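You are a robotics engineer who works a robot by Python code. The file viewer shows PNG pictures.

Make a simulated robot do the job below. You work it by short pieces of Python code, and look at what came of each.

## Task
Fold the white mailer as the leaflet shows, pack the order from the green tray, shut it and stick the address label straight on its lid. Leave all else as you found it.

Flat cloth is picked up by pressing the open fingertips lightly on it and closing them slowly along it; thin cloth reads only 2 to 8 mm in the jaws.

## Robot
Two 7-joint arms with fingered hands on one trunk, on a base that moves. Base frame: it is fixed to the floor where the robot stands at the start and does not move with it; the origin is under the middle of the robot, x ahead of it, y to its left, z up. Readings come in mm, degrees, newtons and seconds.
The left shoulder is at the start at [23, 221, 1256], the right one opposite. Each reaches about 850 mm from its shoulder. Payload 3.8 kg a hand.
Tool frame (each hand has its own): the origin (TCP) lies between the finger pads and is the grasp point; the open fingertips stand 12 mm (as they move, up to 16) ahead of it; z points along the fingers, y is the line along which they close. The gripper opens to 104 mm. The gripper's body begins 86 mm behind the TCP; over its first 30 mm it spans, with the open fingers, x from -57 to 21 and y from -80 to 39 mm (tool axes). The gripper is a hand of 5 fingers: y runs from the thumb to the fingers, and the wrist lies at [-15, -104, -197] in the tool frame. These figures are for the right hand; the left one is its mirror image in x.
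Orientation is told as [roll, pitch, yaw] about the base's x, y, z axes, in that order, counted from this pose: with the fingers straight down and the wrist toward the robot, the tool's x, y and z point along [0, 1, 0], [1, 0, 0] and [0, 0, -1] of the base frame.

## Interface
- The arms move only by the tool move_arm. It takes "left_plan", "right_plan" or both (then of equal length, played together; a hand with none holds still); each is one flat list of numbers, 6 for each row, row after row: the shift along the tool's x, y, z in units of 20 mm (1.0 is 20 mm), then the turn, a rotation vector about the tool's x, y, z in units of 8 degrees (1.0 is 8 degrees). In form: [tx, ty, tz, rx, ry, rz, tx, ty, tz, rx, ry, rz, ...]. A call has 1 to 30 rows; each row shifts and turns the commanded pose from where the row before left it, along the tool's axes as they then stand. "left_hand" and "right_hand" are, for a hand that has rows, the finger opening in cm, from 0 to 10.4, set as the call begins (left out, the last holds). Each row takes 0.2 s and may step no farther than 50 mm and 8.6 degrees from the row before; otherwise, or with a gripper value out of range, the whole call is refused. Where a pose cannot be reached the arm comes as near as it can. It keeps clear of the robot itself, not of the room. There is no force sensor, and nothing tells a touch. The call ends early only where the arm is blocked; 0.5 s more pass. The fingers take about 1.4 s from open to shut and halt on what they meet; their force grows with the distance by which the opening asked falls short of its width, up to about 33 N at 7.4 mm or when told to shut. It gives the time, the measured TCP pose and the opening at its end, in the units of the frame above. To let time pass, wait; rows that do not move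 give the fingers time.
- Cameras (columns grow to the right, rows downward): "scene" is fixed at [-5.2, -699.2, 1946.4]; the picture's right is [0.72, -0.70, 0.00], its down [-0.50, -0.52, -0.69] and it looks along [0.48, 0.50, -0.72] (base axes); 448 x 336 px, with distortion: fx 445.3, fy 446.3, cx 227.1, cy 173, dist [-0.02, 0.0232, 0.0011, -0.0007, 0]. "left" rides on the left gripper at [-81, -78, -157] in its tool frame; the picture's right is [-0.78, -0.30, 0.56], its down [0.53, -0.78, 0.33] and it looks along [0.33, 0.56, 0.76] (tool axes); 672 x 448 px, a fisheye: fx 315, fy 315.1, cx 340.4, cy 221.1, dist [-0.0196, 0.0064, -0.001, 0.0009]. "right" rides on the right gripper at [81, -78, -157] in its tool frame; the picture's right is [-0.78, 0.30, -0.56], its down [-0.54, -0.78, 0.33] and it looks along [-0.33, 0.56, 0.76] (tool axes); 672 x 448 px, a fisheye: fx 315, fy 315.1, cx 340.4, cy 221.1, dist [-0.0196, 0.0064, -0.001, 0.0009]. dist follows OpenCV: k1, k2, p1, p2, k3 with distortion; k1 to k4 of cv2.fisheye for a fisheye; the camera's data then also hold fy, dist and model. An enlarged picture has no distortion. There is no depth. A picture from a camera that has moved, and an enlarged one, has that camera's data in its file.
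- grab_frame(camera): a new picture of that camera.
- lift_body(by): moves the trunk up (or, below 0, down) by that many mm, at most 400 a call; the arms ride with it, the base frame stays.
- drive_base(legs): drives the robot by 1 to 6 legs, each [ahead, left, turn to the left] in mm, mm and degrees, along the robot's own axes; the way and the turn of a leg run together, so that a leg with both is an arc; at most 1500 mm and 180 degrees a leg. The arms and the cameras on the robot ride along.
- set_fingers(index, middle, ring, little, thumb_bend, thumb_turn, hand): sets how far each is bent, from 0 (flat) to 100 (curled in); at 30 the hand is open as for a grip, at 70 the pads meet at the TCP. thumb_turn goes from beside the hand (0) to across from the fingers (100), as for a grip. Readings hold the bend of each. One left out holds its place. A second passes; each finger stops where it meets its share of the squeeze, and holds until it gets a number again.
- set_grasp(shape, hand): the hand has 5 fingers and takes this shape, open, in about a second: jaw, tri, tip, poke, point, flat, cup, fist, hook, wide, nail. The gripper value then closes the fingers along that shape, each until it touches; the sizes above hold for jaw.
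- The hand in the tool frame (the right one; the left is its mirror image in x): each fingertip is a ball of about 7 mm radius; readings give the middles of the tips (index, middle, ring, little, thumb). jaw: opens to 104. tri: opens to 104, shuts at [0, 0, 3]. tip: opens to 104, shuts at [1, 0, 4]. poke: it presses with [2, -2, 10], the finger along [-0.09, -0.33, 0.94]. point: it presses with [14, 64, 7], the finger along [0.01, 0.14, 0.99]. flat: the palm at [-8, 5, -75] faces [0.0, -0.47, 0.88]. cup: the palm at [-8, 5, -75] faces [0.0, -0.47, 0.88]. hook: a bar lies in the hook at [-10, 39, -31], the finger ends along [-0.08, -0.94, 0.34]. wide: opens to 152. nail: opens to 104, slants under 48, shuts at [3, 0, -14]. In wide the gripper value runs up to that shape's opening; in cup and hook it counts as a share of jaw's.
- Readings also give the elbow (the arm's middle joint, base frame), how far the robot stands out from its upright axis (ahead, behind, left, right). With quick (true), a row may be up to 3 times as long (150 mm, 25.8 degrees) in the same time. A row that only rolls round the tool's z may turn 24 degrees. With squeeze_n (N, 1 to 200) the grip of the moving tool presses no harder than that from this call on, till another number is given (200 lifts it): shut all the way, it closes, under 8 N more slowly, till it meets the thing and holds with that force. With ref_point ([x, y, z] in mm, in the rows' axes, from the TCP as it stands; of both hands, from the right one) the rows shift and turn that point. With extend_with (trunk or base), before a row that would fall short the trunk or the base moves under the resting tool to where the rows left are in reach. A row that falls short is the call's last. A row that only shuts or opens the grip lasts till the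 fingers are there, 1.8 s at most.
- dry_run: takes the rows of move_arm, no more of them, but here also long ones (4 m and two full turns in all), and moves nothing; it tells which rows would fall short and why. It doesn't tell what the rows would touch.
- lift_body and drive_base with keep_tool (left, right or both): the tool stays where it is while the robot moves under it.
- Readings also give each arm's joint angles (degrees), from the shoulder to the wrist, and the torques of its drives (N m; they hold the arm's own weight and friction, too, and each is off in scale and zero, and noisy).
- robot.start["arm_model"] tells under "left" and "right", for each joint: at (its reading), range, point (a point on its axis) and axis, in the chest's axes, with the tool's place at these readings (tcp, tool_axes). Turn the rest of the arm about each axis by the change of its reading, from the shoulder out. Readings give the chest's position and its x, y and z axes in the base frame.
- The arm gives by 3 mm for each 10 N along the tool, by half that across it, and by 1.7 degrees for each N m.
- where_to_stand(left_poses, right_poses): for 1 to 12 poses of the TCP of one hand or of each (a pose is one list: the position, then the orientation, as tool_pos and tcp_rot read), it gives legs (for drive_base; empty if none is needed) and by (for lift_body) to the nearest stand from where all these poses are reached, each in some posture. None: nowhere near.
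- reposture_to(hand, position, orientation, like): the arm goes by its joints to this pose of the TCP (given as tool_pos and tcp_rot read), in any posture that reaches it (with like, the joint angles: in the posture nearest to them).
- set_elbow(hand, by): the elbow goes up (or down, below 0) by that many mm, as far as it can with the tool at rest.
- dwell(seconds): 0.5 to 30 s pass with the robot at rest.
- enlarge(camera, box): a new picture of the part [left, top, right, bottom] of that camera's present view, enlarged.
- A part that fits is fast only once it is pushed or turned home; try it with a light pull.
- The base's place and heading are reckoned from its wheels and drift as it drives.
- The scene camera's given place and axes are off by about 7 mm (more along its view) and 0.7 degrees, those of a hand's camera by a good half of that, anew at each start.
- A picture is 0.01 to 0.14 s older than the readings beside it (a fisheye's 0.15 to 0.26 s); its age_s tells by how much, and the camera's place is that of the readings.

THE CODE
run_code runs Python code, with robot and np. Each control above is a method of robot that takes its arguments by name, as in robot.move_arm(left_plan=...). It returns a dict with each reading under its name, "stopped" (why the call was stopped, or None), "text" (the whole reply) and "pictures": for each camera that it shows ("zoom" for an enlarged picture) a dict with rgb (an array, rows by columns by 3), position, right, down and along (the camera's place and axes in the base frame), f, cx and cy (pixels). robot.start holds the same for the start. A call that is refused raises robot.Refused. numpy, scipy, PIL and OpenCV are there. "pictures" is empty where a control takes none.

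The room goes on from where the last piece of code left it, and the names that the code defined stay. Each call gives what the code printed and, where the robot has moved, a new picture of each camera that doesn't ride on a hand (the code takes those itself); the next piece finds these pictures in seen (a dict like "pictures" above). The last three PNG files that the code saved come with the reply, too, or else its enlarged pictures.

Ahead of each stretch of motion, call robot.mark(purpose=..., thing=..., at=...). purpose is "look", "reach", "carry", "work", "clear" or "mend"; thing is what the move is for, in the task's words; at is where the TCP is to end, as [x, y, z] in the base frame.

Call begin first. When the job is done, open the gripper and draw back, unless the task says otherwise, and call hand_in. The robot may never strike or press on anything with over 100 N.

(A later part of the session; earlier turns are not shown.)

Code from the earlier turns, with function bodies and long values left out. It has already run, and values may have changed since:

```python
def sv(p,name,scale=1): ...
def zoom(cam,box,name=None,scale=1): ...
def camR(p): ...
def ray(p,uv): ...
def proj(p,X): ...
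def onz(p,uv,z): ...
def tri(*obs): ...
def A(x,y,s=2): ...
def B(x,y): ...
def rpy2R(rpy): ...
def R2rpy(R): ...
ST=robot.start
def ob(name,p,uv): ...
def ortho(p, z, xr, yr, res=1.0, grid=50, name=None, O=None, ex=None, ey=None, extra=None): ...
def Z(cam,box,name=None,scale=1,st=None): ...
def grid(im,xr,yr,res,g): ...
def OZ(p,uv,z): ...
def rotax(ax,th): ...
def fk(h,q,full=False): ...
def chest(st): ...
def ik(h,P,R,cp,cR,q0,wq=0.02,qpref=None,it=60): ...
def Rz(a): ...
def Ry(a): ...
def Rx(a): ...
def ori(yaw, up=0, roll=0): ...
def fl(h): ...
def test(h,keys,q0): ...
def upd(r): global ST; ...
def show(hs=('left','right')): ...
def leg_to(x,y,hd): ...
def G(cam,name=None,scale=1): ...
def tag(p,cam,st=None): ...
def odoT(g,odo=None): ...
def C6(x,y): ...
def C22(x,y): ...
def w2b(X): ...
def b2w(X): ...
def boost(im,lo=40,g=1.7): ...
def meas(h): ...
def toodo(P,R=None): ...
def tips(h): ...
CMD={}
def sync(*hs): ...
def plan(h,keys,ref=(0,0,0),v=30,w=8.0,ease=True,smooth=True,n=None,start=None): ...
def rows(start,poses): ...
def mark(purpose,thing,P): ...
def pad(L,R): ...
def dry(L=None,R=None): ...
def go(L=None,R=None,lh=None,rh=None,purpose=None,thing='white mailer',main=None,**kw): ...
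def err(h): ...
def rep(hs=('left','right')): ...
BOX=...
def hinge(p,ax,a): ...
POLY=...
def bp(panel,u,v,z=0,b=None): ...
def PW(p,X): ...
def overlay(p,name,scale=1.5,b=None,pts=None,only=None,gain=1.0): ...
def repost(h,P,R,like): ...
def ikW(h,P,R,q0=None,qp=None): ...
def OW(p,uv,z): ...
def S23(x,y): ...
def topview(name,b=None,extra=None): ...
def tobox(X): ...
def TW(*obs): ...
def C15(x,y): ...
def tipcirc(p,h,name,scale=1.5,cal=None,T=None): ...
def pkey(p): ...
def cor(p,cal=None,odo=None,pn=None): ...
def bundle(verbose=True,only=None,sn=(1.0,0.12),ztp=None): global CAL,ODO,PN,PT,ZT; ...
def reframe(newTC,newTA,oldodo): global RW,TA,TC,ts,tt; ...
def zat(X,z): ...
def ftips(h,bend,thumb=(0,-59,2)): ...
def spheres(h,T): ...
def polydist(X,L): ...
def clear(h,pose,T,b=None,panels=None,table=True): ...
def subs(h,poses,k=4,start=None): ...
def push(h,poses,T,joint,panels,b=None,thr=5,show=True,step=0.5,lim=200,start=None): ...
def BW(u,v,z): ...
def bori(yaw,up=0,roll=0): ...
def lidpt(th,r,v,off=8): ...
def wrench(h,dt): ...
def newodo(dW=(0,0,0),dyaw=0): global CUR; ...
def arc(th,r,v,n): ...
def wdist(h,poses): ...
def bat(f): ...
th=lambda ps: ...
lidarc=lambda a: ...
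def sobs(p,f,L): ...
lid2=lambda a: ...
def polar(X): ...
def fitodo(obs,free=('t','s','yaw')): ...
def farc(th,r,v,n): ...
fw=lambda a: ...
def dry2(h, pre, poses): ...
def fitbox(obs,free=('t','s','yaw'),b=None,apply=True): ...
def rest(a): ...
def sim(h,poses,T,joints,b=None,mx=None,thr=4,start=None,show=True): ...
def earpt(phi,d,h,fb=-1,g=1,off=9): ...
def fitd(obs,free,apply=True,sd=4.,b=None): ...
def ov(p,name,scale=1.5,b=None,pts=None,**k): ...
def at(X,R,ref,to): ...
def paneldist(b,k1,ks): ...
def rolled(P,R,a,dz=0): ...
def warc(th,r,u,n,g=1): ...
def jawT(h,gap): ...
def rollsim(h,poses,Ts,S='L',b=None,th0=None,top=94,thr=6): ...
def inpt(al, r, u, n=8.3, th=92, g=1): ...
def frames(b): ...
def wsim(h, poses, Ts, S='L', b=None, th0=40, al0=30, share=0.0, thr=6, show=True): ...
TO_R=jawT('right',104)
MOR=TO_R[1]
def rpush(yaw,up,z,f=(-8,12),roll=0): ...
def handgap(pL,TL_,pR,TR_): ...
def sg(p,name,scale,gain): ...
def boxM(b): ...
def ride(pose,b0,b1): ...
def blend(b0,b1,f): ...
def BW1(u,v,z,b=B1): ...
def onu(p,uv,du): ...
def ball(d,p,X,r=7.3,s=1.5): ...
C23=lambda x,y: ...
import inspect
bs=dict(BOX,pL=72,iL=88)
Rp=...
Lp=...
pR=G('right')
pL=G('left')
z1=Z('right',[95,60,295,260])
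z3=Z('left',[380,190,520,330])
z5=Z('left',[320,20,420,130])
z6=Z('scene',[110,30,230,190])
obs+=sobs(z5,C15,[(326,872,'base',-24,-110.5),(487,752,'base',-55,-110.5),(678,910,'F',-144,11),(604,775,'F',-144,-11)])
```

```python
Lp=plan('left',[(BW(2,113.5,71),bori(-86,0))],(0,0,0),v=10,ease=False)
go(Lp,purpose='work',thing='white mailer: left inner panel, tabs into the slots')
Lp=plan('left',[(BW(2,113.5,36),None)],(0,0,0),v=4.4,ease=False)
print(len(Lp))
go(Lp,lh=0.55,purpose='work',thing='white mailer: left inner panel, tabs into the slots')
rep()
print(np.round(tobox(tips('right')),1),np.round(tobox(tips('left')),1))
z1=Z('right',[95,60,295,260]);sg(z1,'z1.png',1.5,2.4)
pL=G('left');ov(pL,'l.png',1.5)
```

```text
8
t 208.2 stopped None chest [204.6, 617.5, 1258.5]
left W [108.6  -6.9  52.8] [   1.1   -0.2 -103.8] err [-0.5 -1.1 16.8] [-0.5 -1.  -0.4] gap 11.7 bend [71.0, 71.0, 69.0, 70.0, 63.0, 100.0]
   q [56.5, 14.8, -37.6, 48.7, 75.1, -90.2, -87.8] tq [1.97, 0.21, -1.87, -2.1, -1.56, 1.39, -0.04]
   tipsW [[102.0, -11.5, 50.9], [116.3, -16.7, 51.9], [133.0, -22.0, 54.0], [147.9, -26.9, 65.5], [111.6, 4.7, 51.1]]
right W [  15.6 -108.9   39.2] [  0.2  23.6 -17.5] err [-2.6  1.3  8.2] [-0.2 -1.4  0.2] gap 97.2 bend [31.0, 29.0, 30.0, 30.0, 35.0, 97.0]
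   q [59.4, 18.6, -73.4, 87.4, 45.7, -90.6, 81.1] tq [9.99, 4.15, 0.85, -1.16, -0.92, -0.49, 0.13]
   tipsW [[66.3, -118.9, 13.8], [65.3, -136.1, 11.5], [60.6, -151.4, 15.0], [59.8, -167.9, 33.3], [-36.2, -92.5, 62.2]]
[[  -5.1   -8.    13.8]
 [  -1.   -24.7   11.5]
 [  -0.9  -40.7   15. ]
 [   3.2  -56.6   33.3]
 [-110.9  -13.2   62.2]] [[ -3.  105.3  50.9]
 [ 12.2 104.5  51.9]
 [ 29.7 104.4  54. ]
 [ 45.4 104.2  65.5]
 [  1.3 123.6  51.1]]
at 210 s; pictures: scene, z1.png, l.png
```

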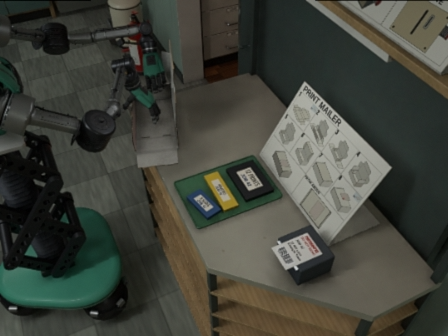

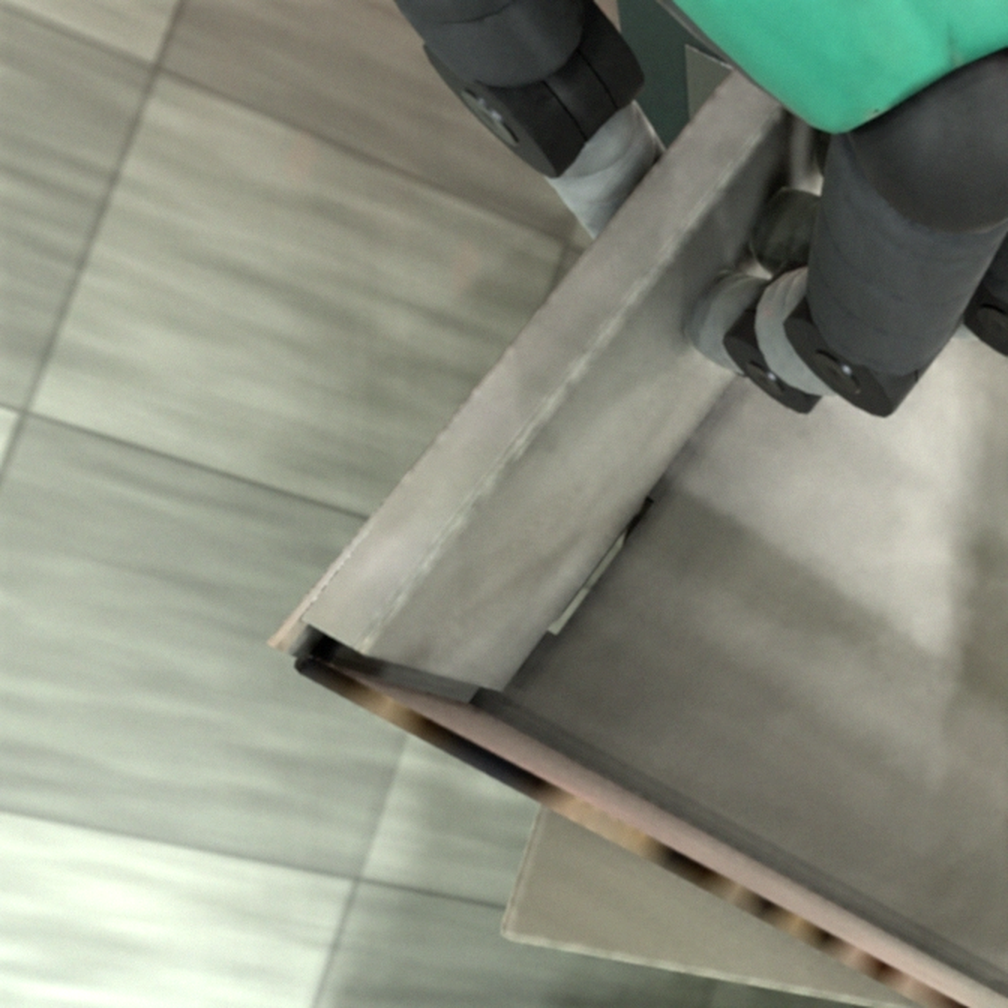

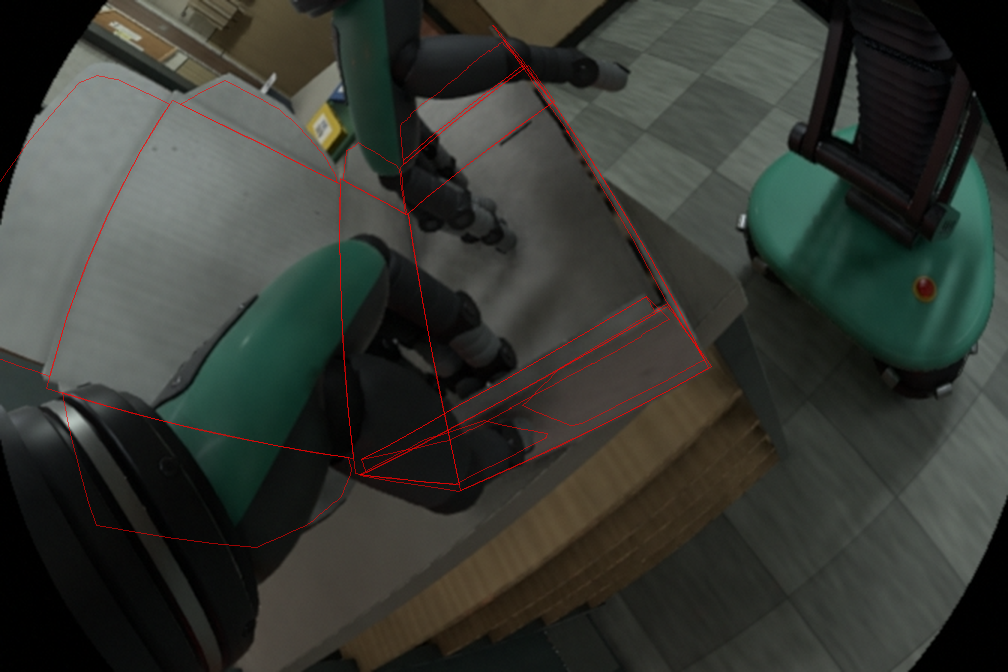

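```python
z1=Z('right',[190,145,240,205]);sg(z1,'z1.png',1.5,2.6)
z3=Z('left',[410,180,460,230]);sg(z3,'z3.png',1.5,2.2)
```

```text
at 213 s; pictures: z1.png, z3.png
```

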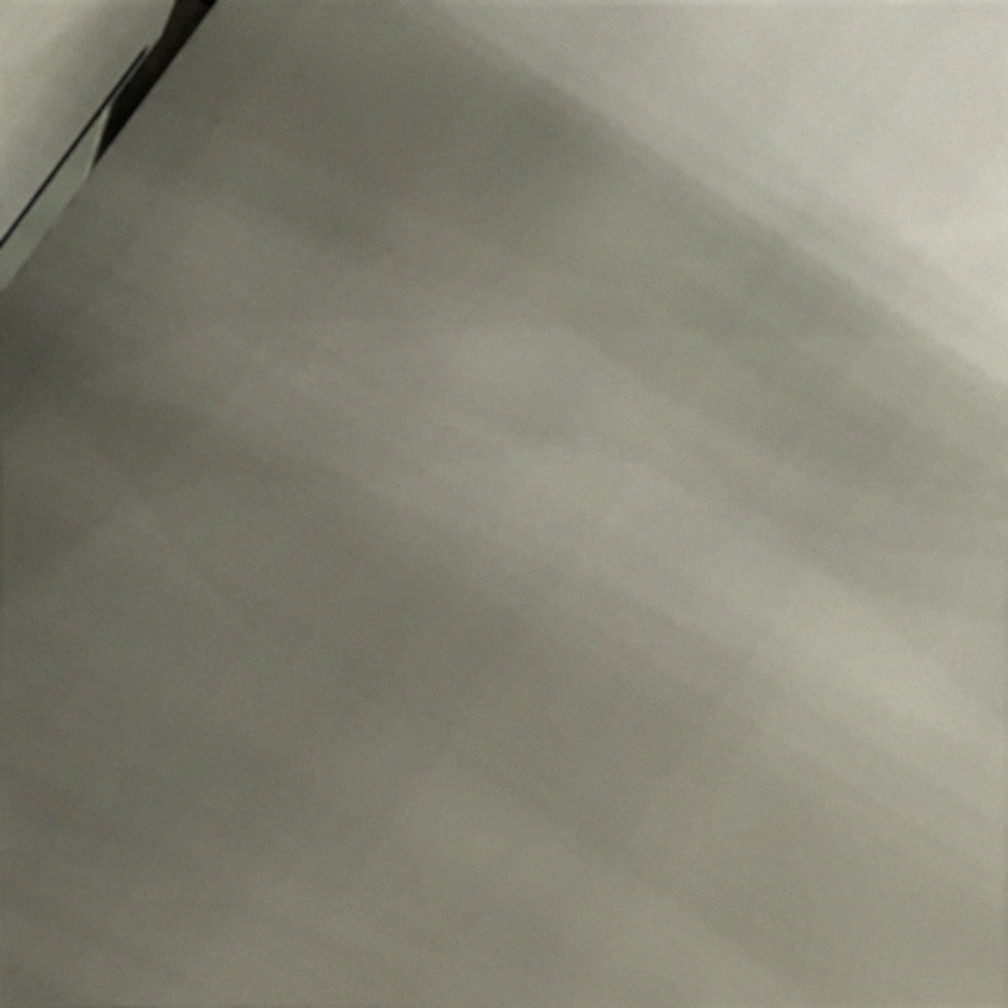

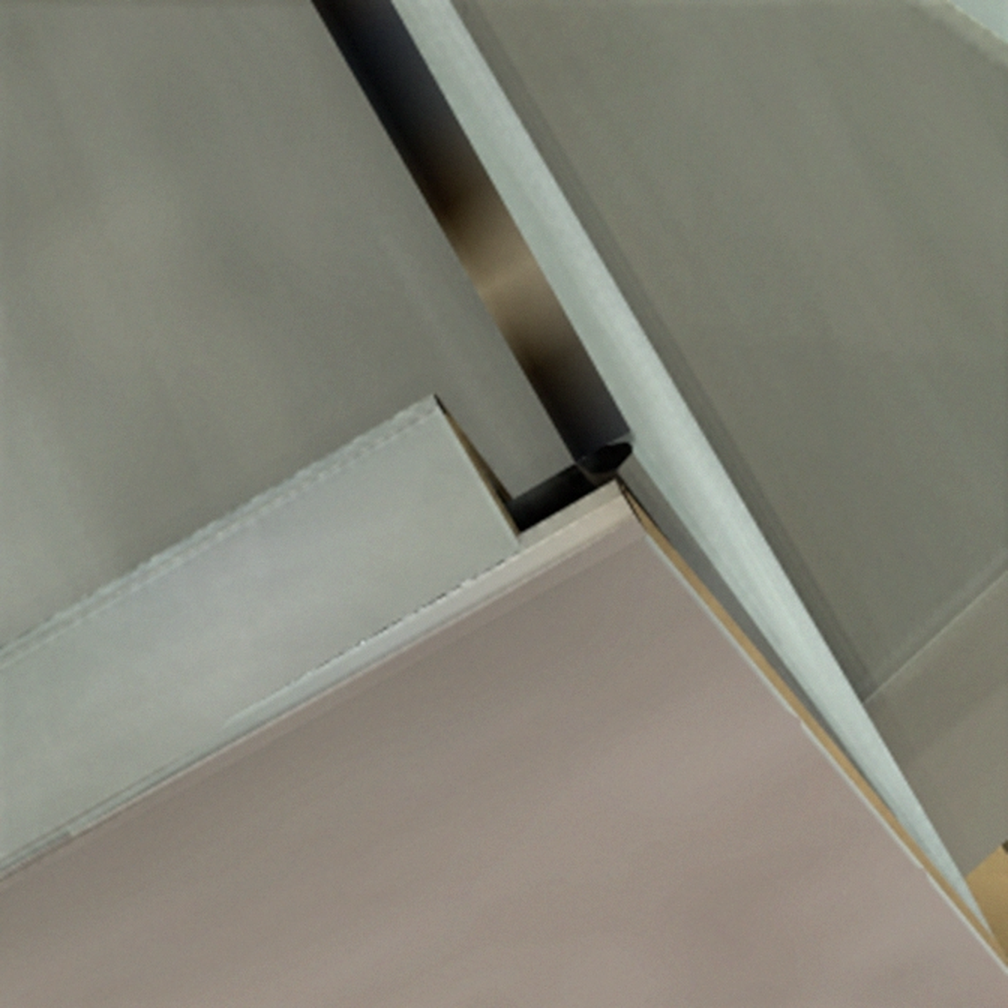

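```python
z1=Z('right',[165,135,205,175]);sg(z1,'z1.png',1.5,2.6)
```

```text
at 215 s; pictures: z1.png
```

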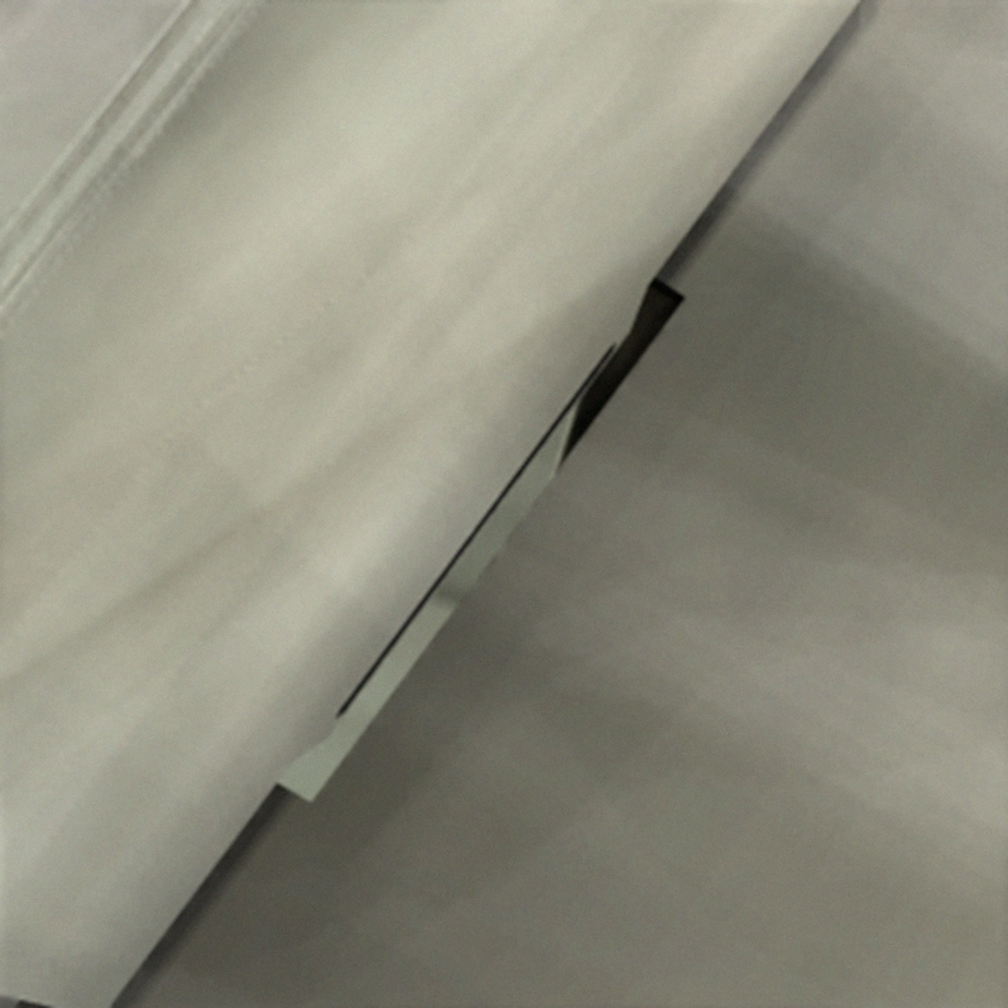

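```python
Lp=plan('left',[(BW(2,113.5,44),None)],(0,0,0),v=2.7,ease=False)
go(Lp,lh=3.2,purpose='work',thing='white mailer: left inner panel, tabs into the slots')
rep()
print(np.round(tobox(tips('right')),1),np.round(tobox(tips('left')),1))
z1=Z('right',[95,60,295,260]);sg(z1,'z1.png',1.5,2.4)
z2=Z('right',[165,135,215,185]);sg(z2,'z2.png',1.5,2.6)
```

```text
t 216.8 stopped None chest [207.5, 616.1, 1258.6]
left W [107.8  -6.9  44.5] [   0.1   -0.3 -103.3] err [-1.3 -1.2  0.5] [-0.3 -0.   0.1] gap 31.2 bend [58.0, 58.0, 58.0, 58.0, 58.0, 100.0]
   q [55.8, 14.9, -37.7, 49.1, 74.9, -90.0, -87.1] tq [17.4, 0.7, 3.77, 5.15, 0.73, 0.29, -0.03]
   tipsW [[96.8, -28.3, 40.5], [112.9, -32.3, 41.0], [129.9, -36.4, 45.2], [143.1, -40.5, 56.8], [113.4, 16.9, 41.4]]
right W [  19.1 -110.3   36.7] [  0.1  23.7 -17.5] err [ 0.9 -0.2  5.7] [-0.3 -1.3  0.3] gap 96.1 bend [31.0, 31.0, 30.0, 30.0, 35.0, 97.0]
   q [59.5, 18.7, -73.3, 87.3, 45.6, -90.5, 80.9] tq [9.07, 1.6, 0.62, -0.3, -0.17, -0.66, 0.12]
   tipsW [[69.8, -120.4, 11.2], [64.3, -135.7, 9.9], [64.1, -152.8, 12.5], [63.3, -169.3, 30.8], [-32.6, -93.9, 59.8]]
[[  -1.3   -8.3   11.2]
 [  -2.1  -24.6    9.9]
 [   2.9  -41.    12.5]
 [   7.1  -56.9   30.8]
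 [-107.   -13.5   59.8]] [[ -3.   87.6  40.5]
 [ 13.6  88.6  41. ]
 [ 31.   89.8  45.2]
 [ 44.8  89.8  56.8]
 [ -0.6 135.7  41.4]]
at 218 s; pictures: scene, z1.png, z2.png
```

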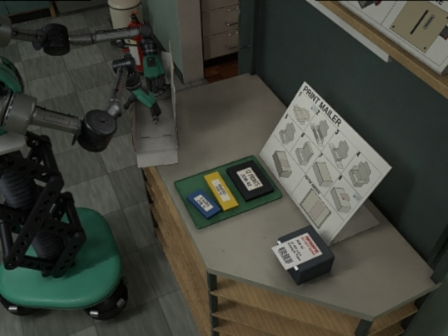

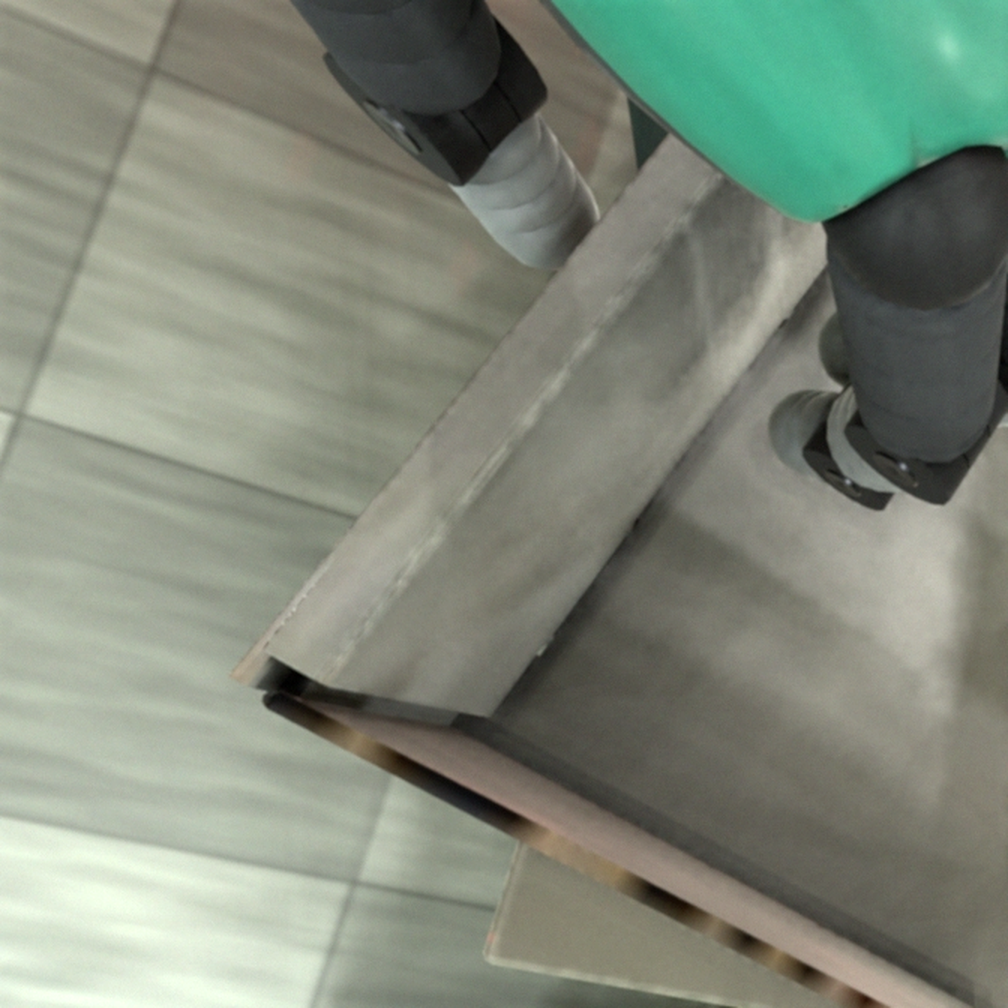

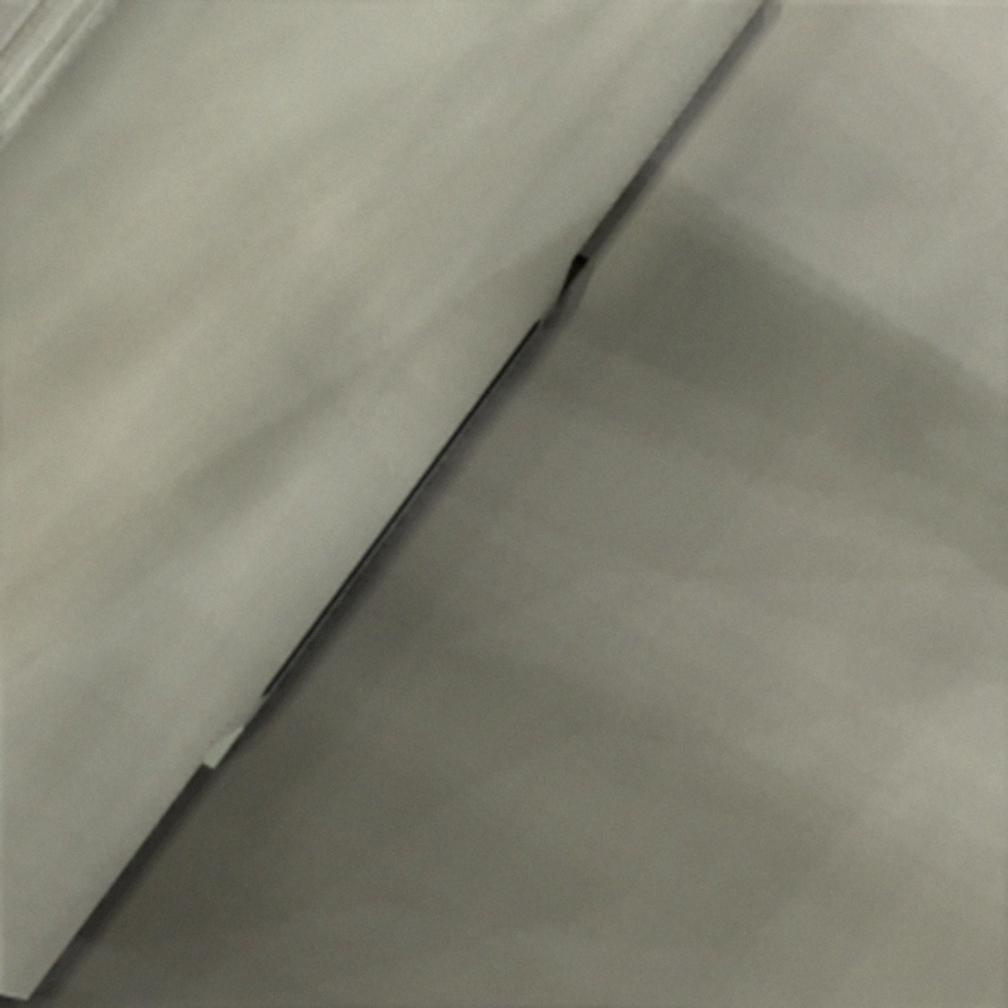

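```python
BOX.update(pL=86,iL=93,B=85.5)
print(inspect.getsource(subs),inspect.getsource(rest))
def wideT(h,gap):
    if gap<=104: return jawT(h,gap)
    f=(gap-104)/48;T=ftips('right',30-18*f,(0,-60-24*f,2.5-15*f));return T*[-1,1,1] if h=='left' else T
# left hand to the floor press
TP=jawT('left',32)
Lp=plan('left',[(BW(-2,112,80),None),(BW(-8,88,96),None),(BW(-14,54,78),None),(BW(-15,48,30),None),(BW(-15,48,7.5),None)],(0,0,0),v=26)
Rp=plan('right',[(BW(-3,-30,20),None),(BW(0,-90,38),bori(0,22)),(BW(10,-170,50),bori(4,14)),(BW(45,-222,54),bori(10,4))],MOR,v=30,n=len(Lp)-1)
Lp,Rp,n=pad(Lp,Rp)
for a,b_ in zip(Lp,Rp):
    c=clear('left',a,TP);c2=clear('right',b_,TO_R)
    print(np.round(tobox(a[0])),{k:v[:2] for k,v in c.items() if v[0]<9},'|',np.round(tobox(b_[0])),{k:v[:2] for k,v in c2.items() if v[0]<12},handgap(a,TP,b_,TO_R))
dry(Lp,Rp);print(wdist('right',Rp),wdist('left',Lp))
```

```text
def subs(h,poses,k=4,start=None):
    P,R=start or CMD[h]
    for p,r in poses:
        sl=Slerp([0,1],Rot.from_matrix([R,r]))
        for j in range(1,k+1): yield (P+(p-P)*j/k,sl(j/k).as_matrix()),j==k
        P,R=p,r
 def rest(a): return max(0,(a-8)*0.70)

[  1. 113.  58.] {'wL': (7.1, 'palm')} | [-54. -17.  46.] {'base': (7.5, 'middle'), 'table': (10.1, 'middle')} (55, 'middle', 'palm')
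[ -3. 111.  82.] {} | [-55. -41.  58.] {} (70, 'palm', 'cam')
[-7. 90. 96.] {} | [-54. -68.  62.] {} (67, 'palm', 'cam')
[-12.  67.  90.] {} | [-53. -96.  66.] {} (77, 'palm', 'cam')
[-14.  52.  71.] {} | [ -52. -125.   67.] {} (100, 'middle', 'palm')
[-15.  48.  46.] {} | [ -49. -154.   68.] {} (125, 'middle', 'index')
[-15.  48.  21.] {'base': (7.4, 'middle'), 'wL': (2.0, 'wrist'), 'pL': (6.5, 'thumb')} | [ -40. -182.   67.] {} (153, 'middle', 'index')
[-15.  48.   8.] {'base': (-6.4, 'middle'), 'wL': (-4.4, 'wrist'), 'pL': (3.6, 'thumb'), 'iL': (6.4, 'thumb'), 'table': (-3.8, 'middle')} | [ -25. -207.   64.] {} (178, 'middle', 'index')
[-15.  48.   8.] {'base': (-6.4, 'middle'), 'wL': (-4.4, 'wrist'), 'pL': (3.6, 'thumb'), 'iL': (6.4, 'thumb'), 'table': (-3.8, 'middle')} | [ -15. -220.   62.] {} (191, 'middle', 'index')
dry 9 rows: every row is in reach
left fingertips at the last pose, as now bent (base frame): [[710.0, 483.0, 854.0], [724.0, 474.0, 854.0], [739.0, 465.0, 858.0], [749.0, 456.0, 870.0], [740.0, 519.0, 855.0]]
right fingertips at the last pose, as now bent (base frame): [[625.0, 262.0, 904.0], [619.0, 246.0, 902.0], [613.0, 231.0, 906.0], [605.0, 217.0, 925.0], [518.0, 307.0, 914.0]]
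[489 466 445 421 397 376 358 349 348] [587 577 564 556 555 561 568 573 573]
at 221 s; pictures: scene
```

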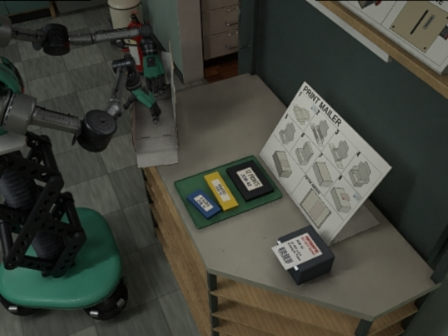

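```python
for yaw,u,v in [(-65,-12,40),(-60,-10,35),(-70,-18,38),(-55,-8,40)]:
    a=(BW(u,v,10),bori(yaw,0));c=clear('left',a,TP);print(yaw,u,v,{k:v_[:2] for k,v_ in c.items() if v_[0]<25})
LPIN=(BW(-10,38,7.5),bori(-62,0))
def simE(poses,Ts,b=None,start=None,thr=8,L=None):
    b=dict(b or BOX);mx={'eFR':b['eFR'],'eBR':b['eBR']};prev=start or CMD['right'];Tp=Ts[0]
    for i,(ps,T1) in enumerate(zip(poses,Ts)):
        for j,(q,last) in enumerate(subs('right',[ps],5,prev)):
            T=Tp+(T1-Tp)*(j+1)/5
            for e in mx:
                free=lambda a:clear('right',q,T,dict(b,**{e:a}),[e],False)[e][0]>=0
                k=0
                while not free(b[e]) and k<60: b[e]+=0.5;k+=1
                if k>=60: print('JAM',e)
                mx[e]=max(mx[e],b[e])
                while k==0 and b[e]-1>=0.62*mx[e] and free(b[e]-1): b[e]-=1
        prev=ps;Tp=T1
        print(i,round(b['eFR']),round(b['eBR']),'idx',np.round(tobox(ps[0]+ps[1]@T1[0])),'th',np.round(tobox(ps[0]+ps[1]@T1[4])),{k:v[:2] for k,v in clear('right',ps,T1,b).items() if v[0]<thr},handgap(L or LPIN,TP,ps,T1)[0])
    return b,mx
E0=(BW(12,-226,42),bori(10,0))
A1=plan('right',[(BW(13,-192,42),bori(10,0)),(BW(-4,-186,42),bori(8,0)),(BW(-11,-168,42),bori(0,0))],(0,0,0),v=18,w=6,start=E0)
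A2=plan('right',[(BW(-2,-164,43),bori(-2,0)),(BW(0,-160,44),bori(-4,0))],(0,0,0),v=18,n=4,start=A1[-1],ease=False)
A3=plan('right',[(BW(0,-100,44),bori(-4,0))],(0,0,0),v=15,start=A2[-1])
gaps=[152]*len(A1)+[max(56,152-16*(i+1)) for i in range(len(A2)+len(A3))]
b,mx=simE(A1+A2+A3,[wideT('right',g) for g in gaps],start=E0);print(mx,gaps)
```

```text
-65 -12 40 {'base': (-3.9, 'middle'), 'eFL': (24.0, 'thumb'), 'pL': (17.3, 'thumb'), 'iL': (20.1, 'thumb'), 'table': (-1.3, 'middle')}
-60 -10 35 {'base': (-3.9, 'middle'), 'B': (23.2, 'little'), 'pL': (24.2, 'thumb'), 'table': (-1.3, 'middle')}
-70 -18 38 {'base': (-3.9, 'middle'), 'F': (23.5, 'thumb'), 'eFL': (24.1, 'thumb'), 'pL': (17.5, 'thumb'), 'iL': (20.3, 'thumb'), 'table': (-1.3, 'middle')}
-55 -8 40 {'base': (-3.9, 'middle'), 'F': (24.8, 'thumb'), 'B': (20.5, 'little'), 'pL': (21.5, 'thumb'), 'iL': (24.3, 'thumb'), 'table': (-1.3, 'middle')}
0 0 0 idx [  94. -193.   52.] th [ -68. -231.   54.] {'eBR': (5.6, 'index')} 171
1 0 0 idx [  95. -178.   52.] th [ -67. -216.   54.] {'eBR': (0.8, 'index')} 156
2 0 11 idx [  89. -165.   52.] th [ -73. -202.   54.] {'eBR': (0.2, 'index')} 142
3 0 26 idx [  76. -164.   52.] th [ -87. -196.   54.] {'eBR': (0.1, 'index'), 'eFR': (6.0, 'thumb')} 133
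4 0 32 idx [  73. -160.   52.] th [ -93. -178.   54.] {'eBR': (0.2, 'index'), 'eFR': (4.4, 'thumb')} 115
5 0 37 idx [  71. -157.   52.] th [ -95. -167.   54.] {'eBR': (-0.0, 'index'), 'eFR': (4.0, 'thumb')} 105
6 9 39 idx [  67. -158.   46.] th [ -83. -165.   50.] {'eBR': (0.3, 'index'), 'eFR': (0.2, 'thumb')} 104
7 22 40 idx [  62. -159.   42.] th [ -72. -163.   45.] {'eBR': (0.2, 'index'), 'eFR': (0.1, 'thumb')} 102
8 34 41 idx [  58. -159.   40.] th [ -61. -160.   41.] {'eBR': (0.0, 'index'), 'eFR': (0.2, 'thumb')} 100
9 44 44 idx [  51. -157.   41.] th [ -52. -155.   42.] {'eBR': (0.2, 'index'), 'eFR': (-0.0, 'thumb')} 96
10 57 54 idx [  43. -148.   40.] th [ -44. -148.   42.] {'eBR': (0.2, 'index'), 'eFR': (-0.0, 'thumb')} 89
11 79 75 idx [  35. -133.   40.] th [ -36. -134.   42.] {'eBR': (-0.0, 'index'), 'eFR': (0.1, 'thumb')} 76
12 102 98 idx [  35. -118.   40.] th [ -36. -119.   42.] {'eBR': (0.1, 'index'), 'eFR': (0.0, 'thumb')} 63
13 124 120 idx [  35. -104.   40.] th [ -36. -105.   42.] {'eBR': (0.1, 'index'), 'eFR': (-0.0, 'thumb')} 51
14 134 131 idx [ 35. -96.  40.] th [-36. -97.  42.] {'eBR': (0.2, 'index'), 'eFR': (-0.0, 'thumb')} 44
{'eFR': 133.5, 'eBR': 131.0} [152, 152, 152, 152, 152, 152, 136, 120, 104, 88, 72, 56, 56, 56, 56]
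at 221 s; pictures: none, as the robot has not moved
```

```python
Lp=plan('left',[(BW(-2,112,80),None),(BW(-6,86,97),bori(-78)),(BW(-10,48,80),bori(-66)),(BW(-10,38,32),bori(-62)),LPIN],(0,0,0),v=26)
E0=(BW(14,-230,43),bori(10,0))
Rp=plan('right',[(BW(-3,-30,20),None),(BW(0,-90,38),bori(0,22)),(BW(14,-172,48),bori(4,12)),(E0[0]+E0[1]@MOR,E0[1])],MOR,v=32,n=len(Lp))
Lp,Rp,n=pad(Lp,Rp)
for a,b_ in zip(Lp,Rp):
    c=clear('left',a,TP);c2=clear('right',b_,TO_R)
    print(np.round(tobox(a[0])),{k:v[:2] for k,v in c.items() if v[0]<9},'|',np.round(tobox(b_[0])),{k:v[:2] for k,v in c2.items() if v[0]<12},handgap(a,TP,b_,TO_R))
r=dry(Lp,Rp)
ok='every row' in r['text'] and min(min(v[0] for k,v in clear('right',b_,TO_R).items() if k not in('base','table')) for b_ in Rp)>4
if ok:
    go(Lp,Rp,purpose='reach',thing='white mailer: right ears',main='right')
    upd(robot.set_grasp(shape='wide',hand='right'))
    rep();print(ST['right_fingertips'])
    print(np.round(tobox(tips('right')),1),np.round(tobox(tips('left')),1))
    pR=G('right');ov(pR,'r.png',1.5);pL=G('left');ov(pL,'l.png',1.5)
```

```text
[  2. 113.  57.] {'wL': (7.0, 'palm')} | [-55. -18.  48.] {'base': (9.0, 'middle'), 'table': (11.7, 'middle')} (57, 'middle', 'palm')
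[ -2. 111.  79.] {} | [-55. -45.  59.] {} (77, 'palm', 'cam')
[-5. 95. 94.] {} | [-53. -76.  63.] {} (78, 'palm', 'cam')
[-7. 73. 95.] {} | [ -51. -108.   65.] {} (90, 'palm', 'cam')
[-10.  53.  85.] {} | [ -48. -140.   66.] {} (104, 'cam', 'cam')
[-10.  42.  66.] {} | [ -41. -171.   63.] {} (119, 'cam', 'cam')
[-10.  38.  43.] {} | [ -24. -198.   57.] {} (144, 'cam', 'cam')
[-10.  38.  20.] {'base': (6.3, 'middle'), 'table': (8.9, 'middle')} | [  -0. -219.   48.] {} (169, 'cam', 'cam')
[-10.  38.   8.] {'base': (-6.4, 'middle'), 'table': (-3.8, 'middle')} | [  14. -229.   43.] {} (182, 'cam', 'cam')
dry 9 rows: every row is in reach
left fingertips at the last pose, as now bent (base frame): [[716.0, 466.0, 854.0], [733.0, 464.0, 854.0], [750.0, 462.0, 858.0], [763.0, 458.0, 870.0], [728.0, 512.0, 855.0]]
right fingertips at the last pose, as now bent (base frame): [[643.0, 238.0, 889.0], [638.0, 222.0, 886.0], [632.0, 207.0, 891.0], [622.0, 194.0, 910.0], [536.0, 283.0, 891.0]]
t 225.9 stopped None chest [209.3, 615.1, 1258.3]
left W [ 74.4 -76.   14.5] [  0.1   0.  -79.6] err [-0.9 -2.1  7. ] [ 0.  -0.1 -0.2] gap 31.4 bend [58.0, 58.0, 58.0, 58.0, 58.0, 100.0]
   q [41.1, 18.1, -39.8, 74.1, 64.8, -72.6, -52.8] tq [9.31, 0.83, 2.13, 2.07, -0.29, 0.36, -0.15]
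   tipsW [[71.9, -98.8, 11.1], [89.3, -97.1, 10.8], [106.5, -94.0, 15.1], [120.2, -92.5, 26.7], [69.1, -50.6, 12.1]]
right W [  19.6 -335.8   43.6] [ 0.1  0.3 -7.4] err [ 0.8 -0.5  0.6] [ 0.1  0.3 -0. ] gap 150.7 bend [15.0, 17.0, 14.0, 2.0, 0.0, 100.0]
   q [49.0, 63.5, -71.4, 118.9, 28.3, -66.3, 72.8] tq [11.49, 4.25, 5.83, 3.32, -0.75, 0.1, 0.11]
   tipsW [[101.6, -339.2, 56.8], [99.6, -357.6, 55.8], [97.8, -373.0, 58.9], [89.5, -391.0, 78.5], [-62.9, -324.9, 58.5]]
[[7.1, 81.7, -13.6], [-11.4, 82.1, -12.6], [-26.9, 82.3, -15.8], [-45.8, 76.2, -35.4], [0.3, -83.3, -14.4]]
[[  94.2 -207.8   56.8]
 [  97.7 -225.9   55.8]
 [ 100.6 -241.1   58.9]
 [  98.  -260.8   78.5]
 [ -67.2 -243.    58.5]] [[ -5.8  12.9  11.1]
 [ 10.3  19.7  10.8]
 [ 25.8  27.8  15.1]
 [ 38.5  33.3  26.7]
 [-22.8  58.1  12.1]]
at 226 s; pictures: scene, r.png, l.png
```

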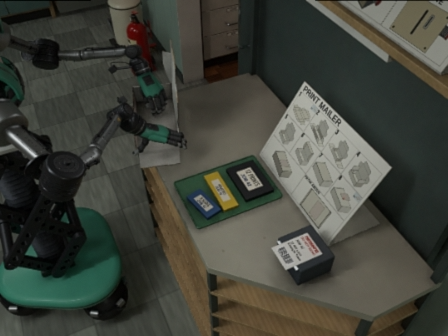

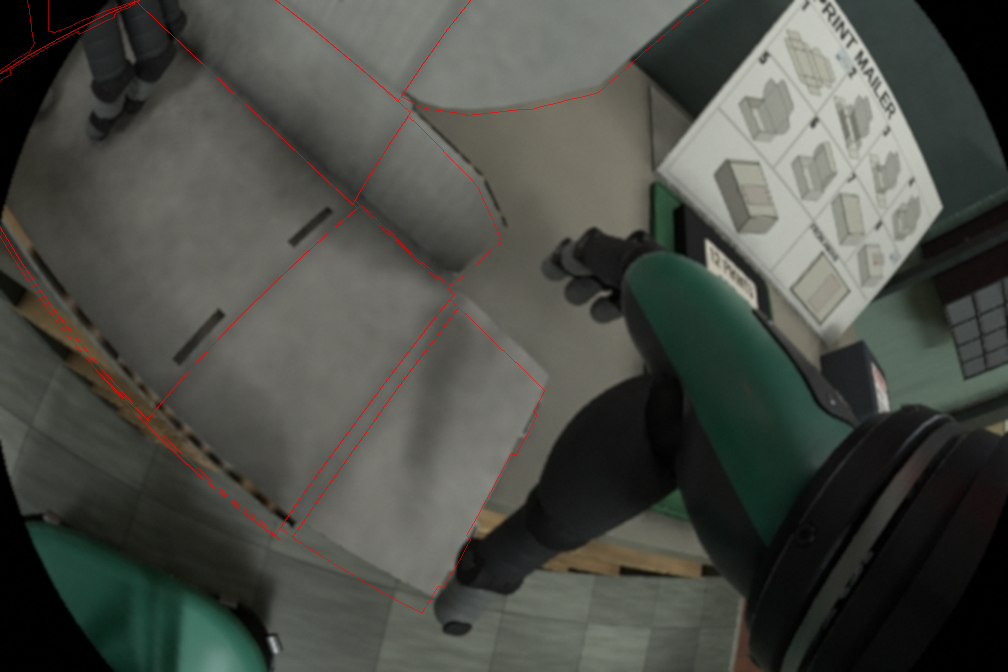

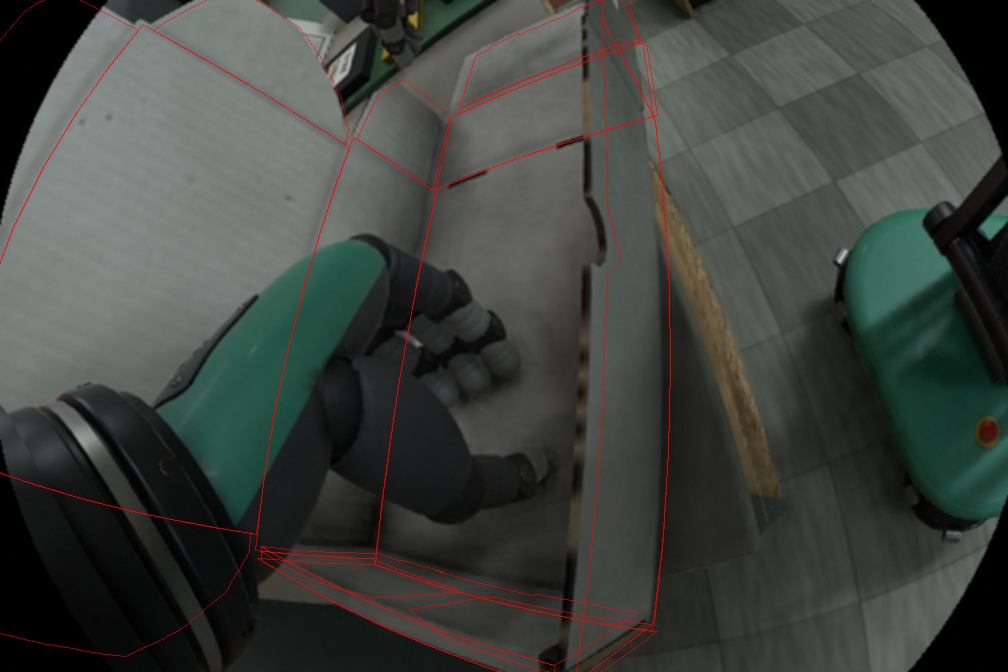

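```python
z1=Z('right',[80,40,380,420]);sg(z1,'z1.png',1.5,1.6)
z3=Z('left',[170,300,470,448]);sg(z3,'z3.png',1.5,2.2)
z6=Z('scene',[110,30,230,190]);ov(z6,'z6.png',2.3)
```

```text
at 226 s; pictures: z1.png, z3.png, z6.png
```

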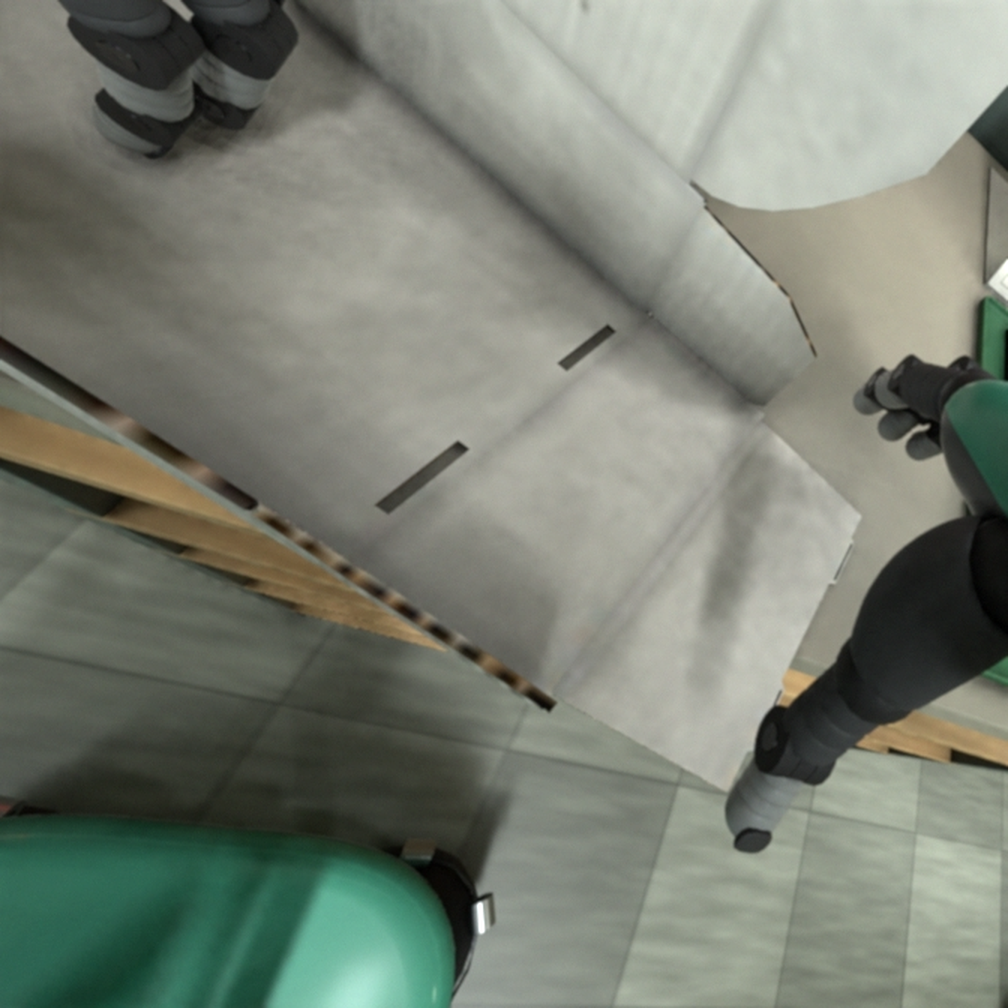

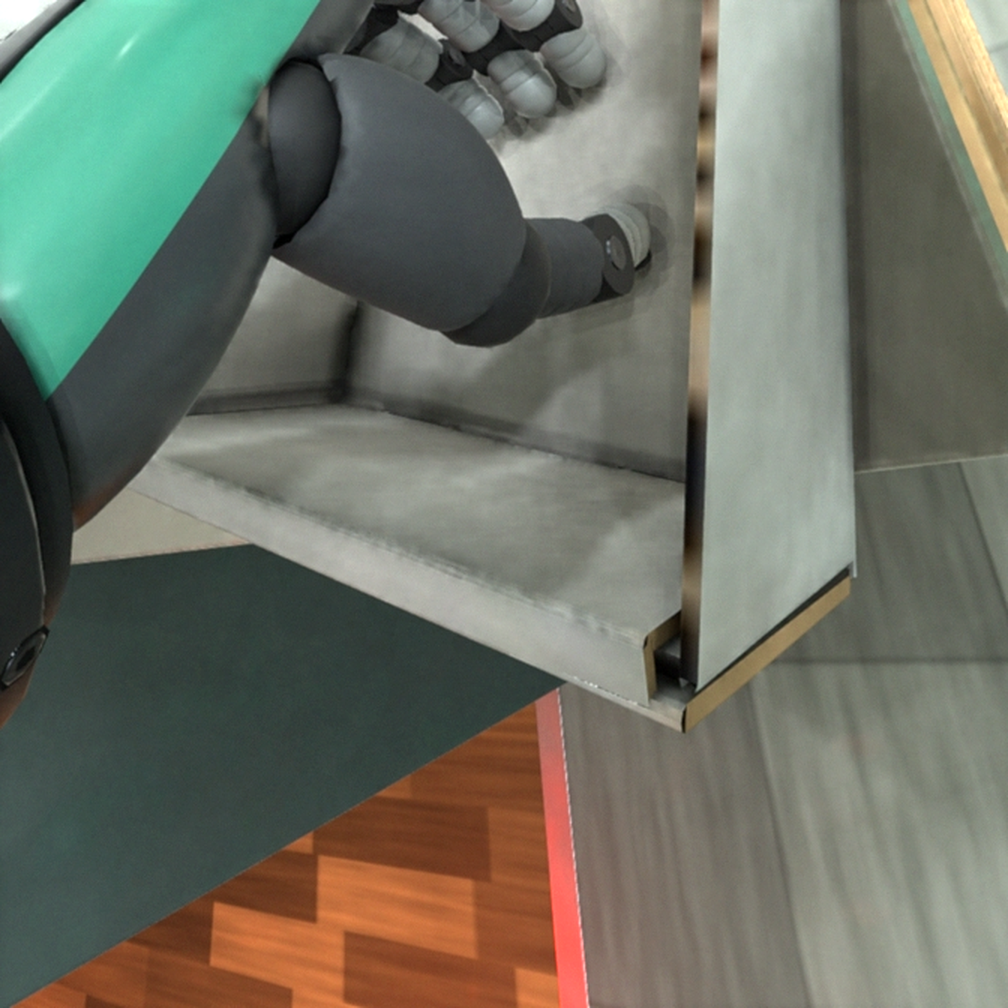

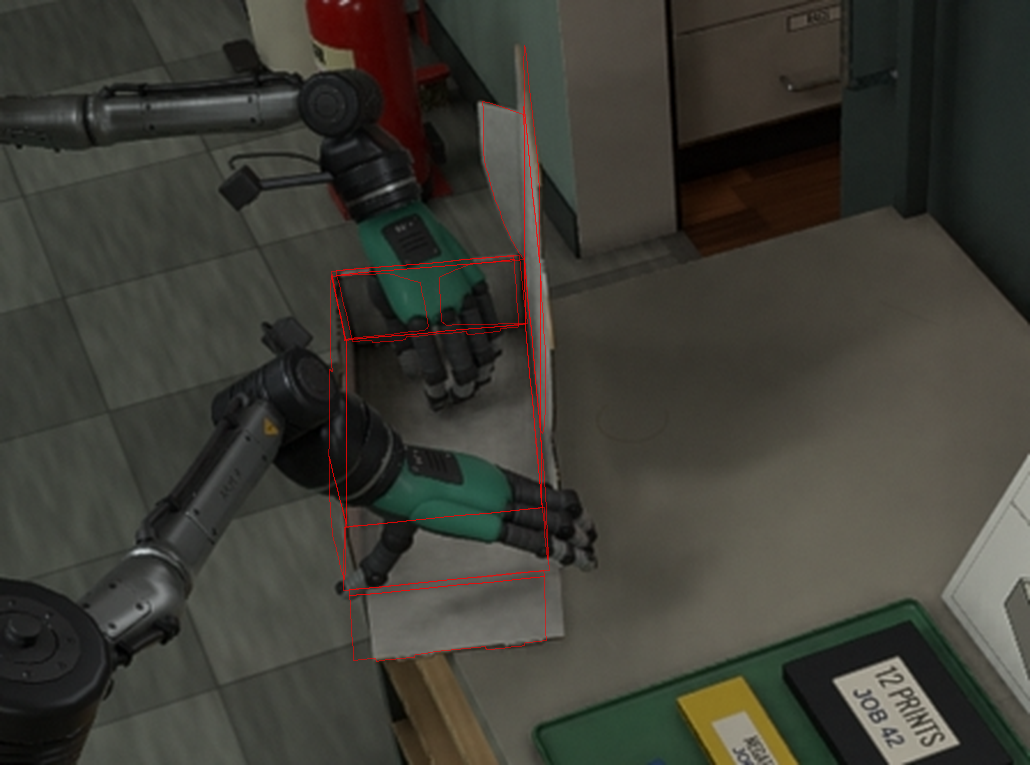

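```python
obs=sobs(z1,C15,[(563,367,'base',24,-110.5),(613,329,'base',55,-110.5),(381,509,'base',-55,-110.5),(464,446,'base',-24,-110.5),(861,517,'iR',69.3,-262),(552,706,'eFR',-126.5,-184),(255,508,'F',-144,-114),(815,355,'eBR',126.5,-184),(790,297,'eBR',139.5,-159),(692,182,'lid',145,-106)])
obs+=sobs(z6,C23,[(373,657,'iR',-69.3,-262),(563,636,'iR',69.3,-262)])
obs+=sobs(z3,C15,[(685,722,'oL',-76.5,188),(850,587,'oL',-76.5,117.5)])
b=fitd(obs,['t','s','yaw','F','B','eFR','eBR'],apply=True,b=dict(BOX))
ov(z1,'z1o.png',1.5,gain=1.6)
print(np.round(tobox(tips('right')),1))
print([np.round(tobox(bp(k,u,-184)),1) for k,u in (('eFR',-126.5),('eBR',126.5))],[np.round(bp('iR',u,-255)[:2]) for u in (-69,-45,0,69)])
```

```text
{'t': 81.5, 's': -113.4, 'yaw': -16.2, 'F': 88.5, 'B': 85.5, 'eFR': -1.2, 'eBR': -0.4} hand offsets {'left': array([ 0.9, -0.7,  5.7]), 'right': array([2.8, 1.6, 0.9])} res [1.1 1.  1.4 0.4 0.4 0.3 0.9 0.9 0.9 0.3 0.6 0.3 0.7 1.1]
[[  82.3 -211.3   56.8]
 [  85.6 -229.5   55.8]
 [  88.2 -244.8   58.9]
 [  85.2 -264.4   78.5]
 [ -79.6 -243.4   58.5]]
[array([ -77.3, -182.9,   52.9]), array([  79. , -182.9,   52.8])] [array([ -55., -338.]), array([ -32., -344.]), array([  11., -357.]), array([  77., -376.])]
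at 226 s; pictures: z1o.png
```

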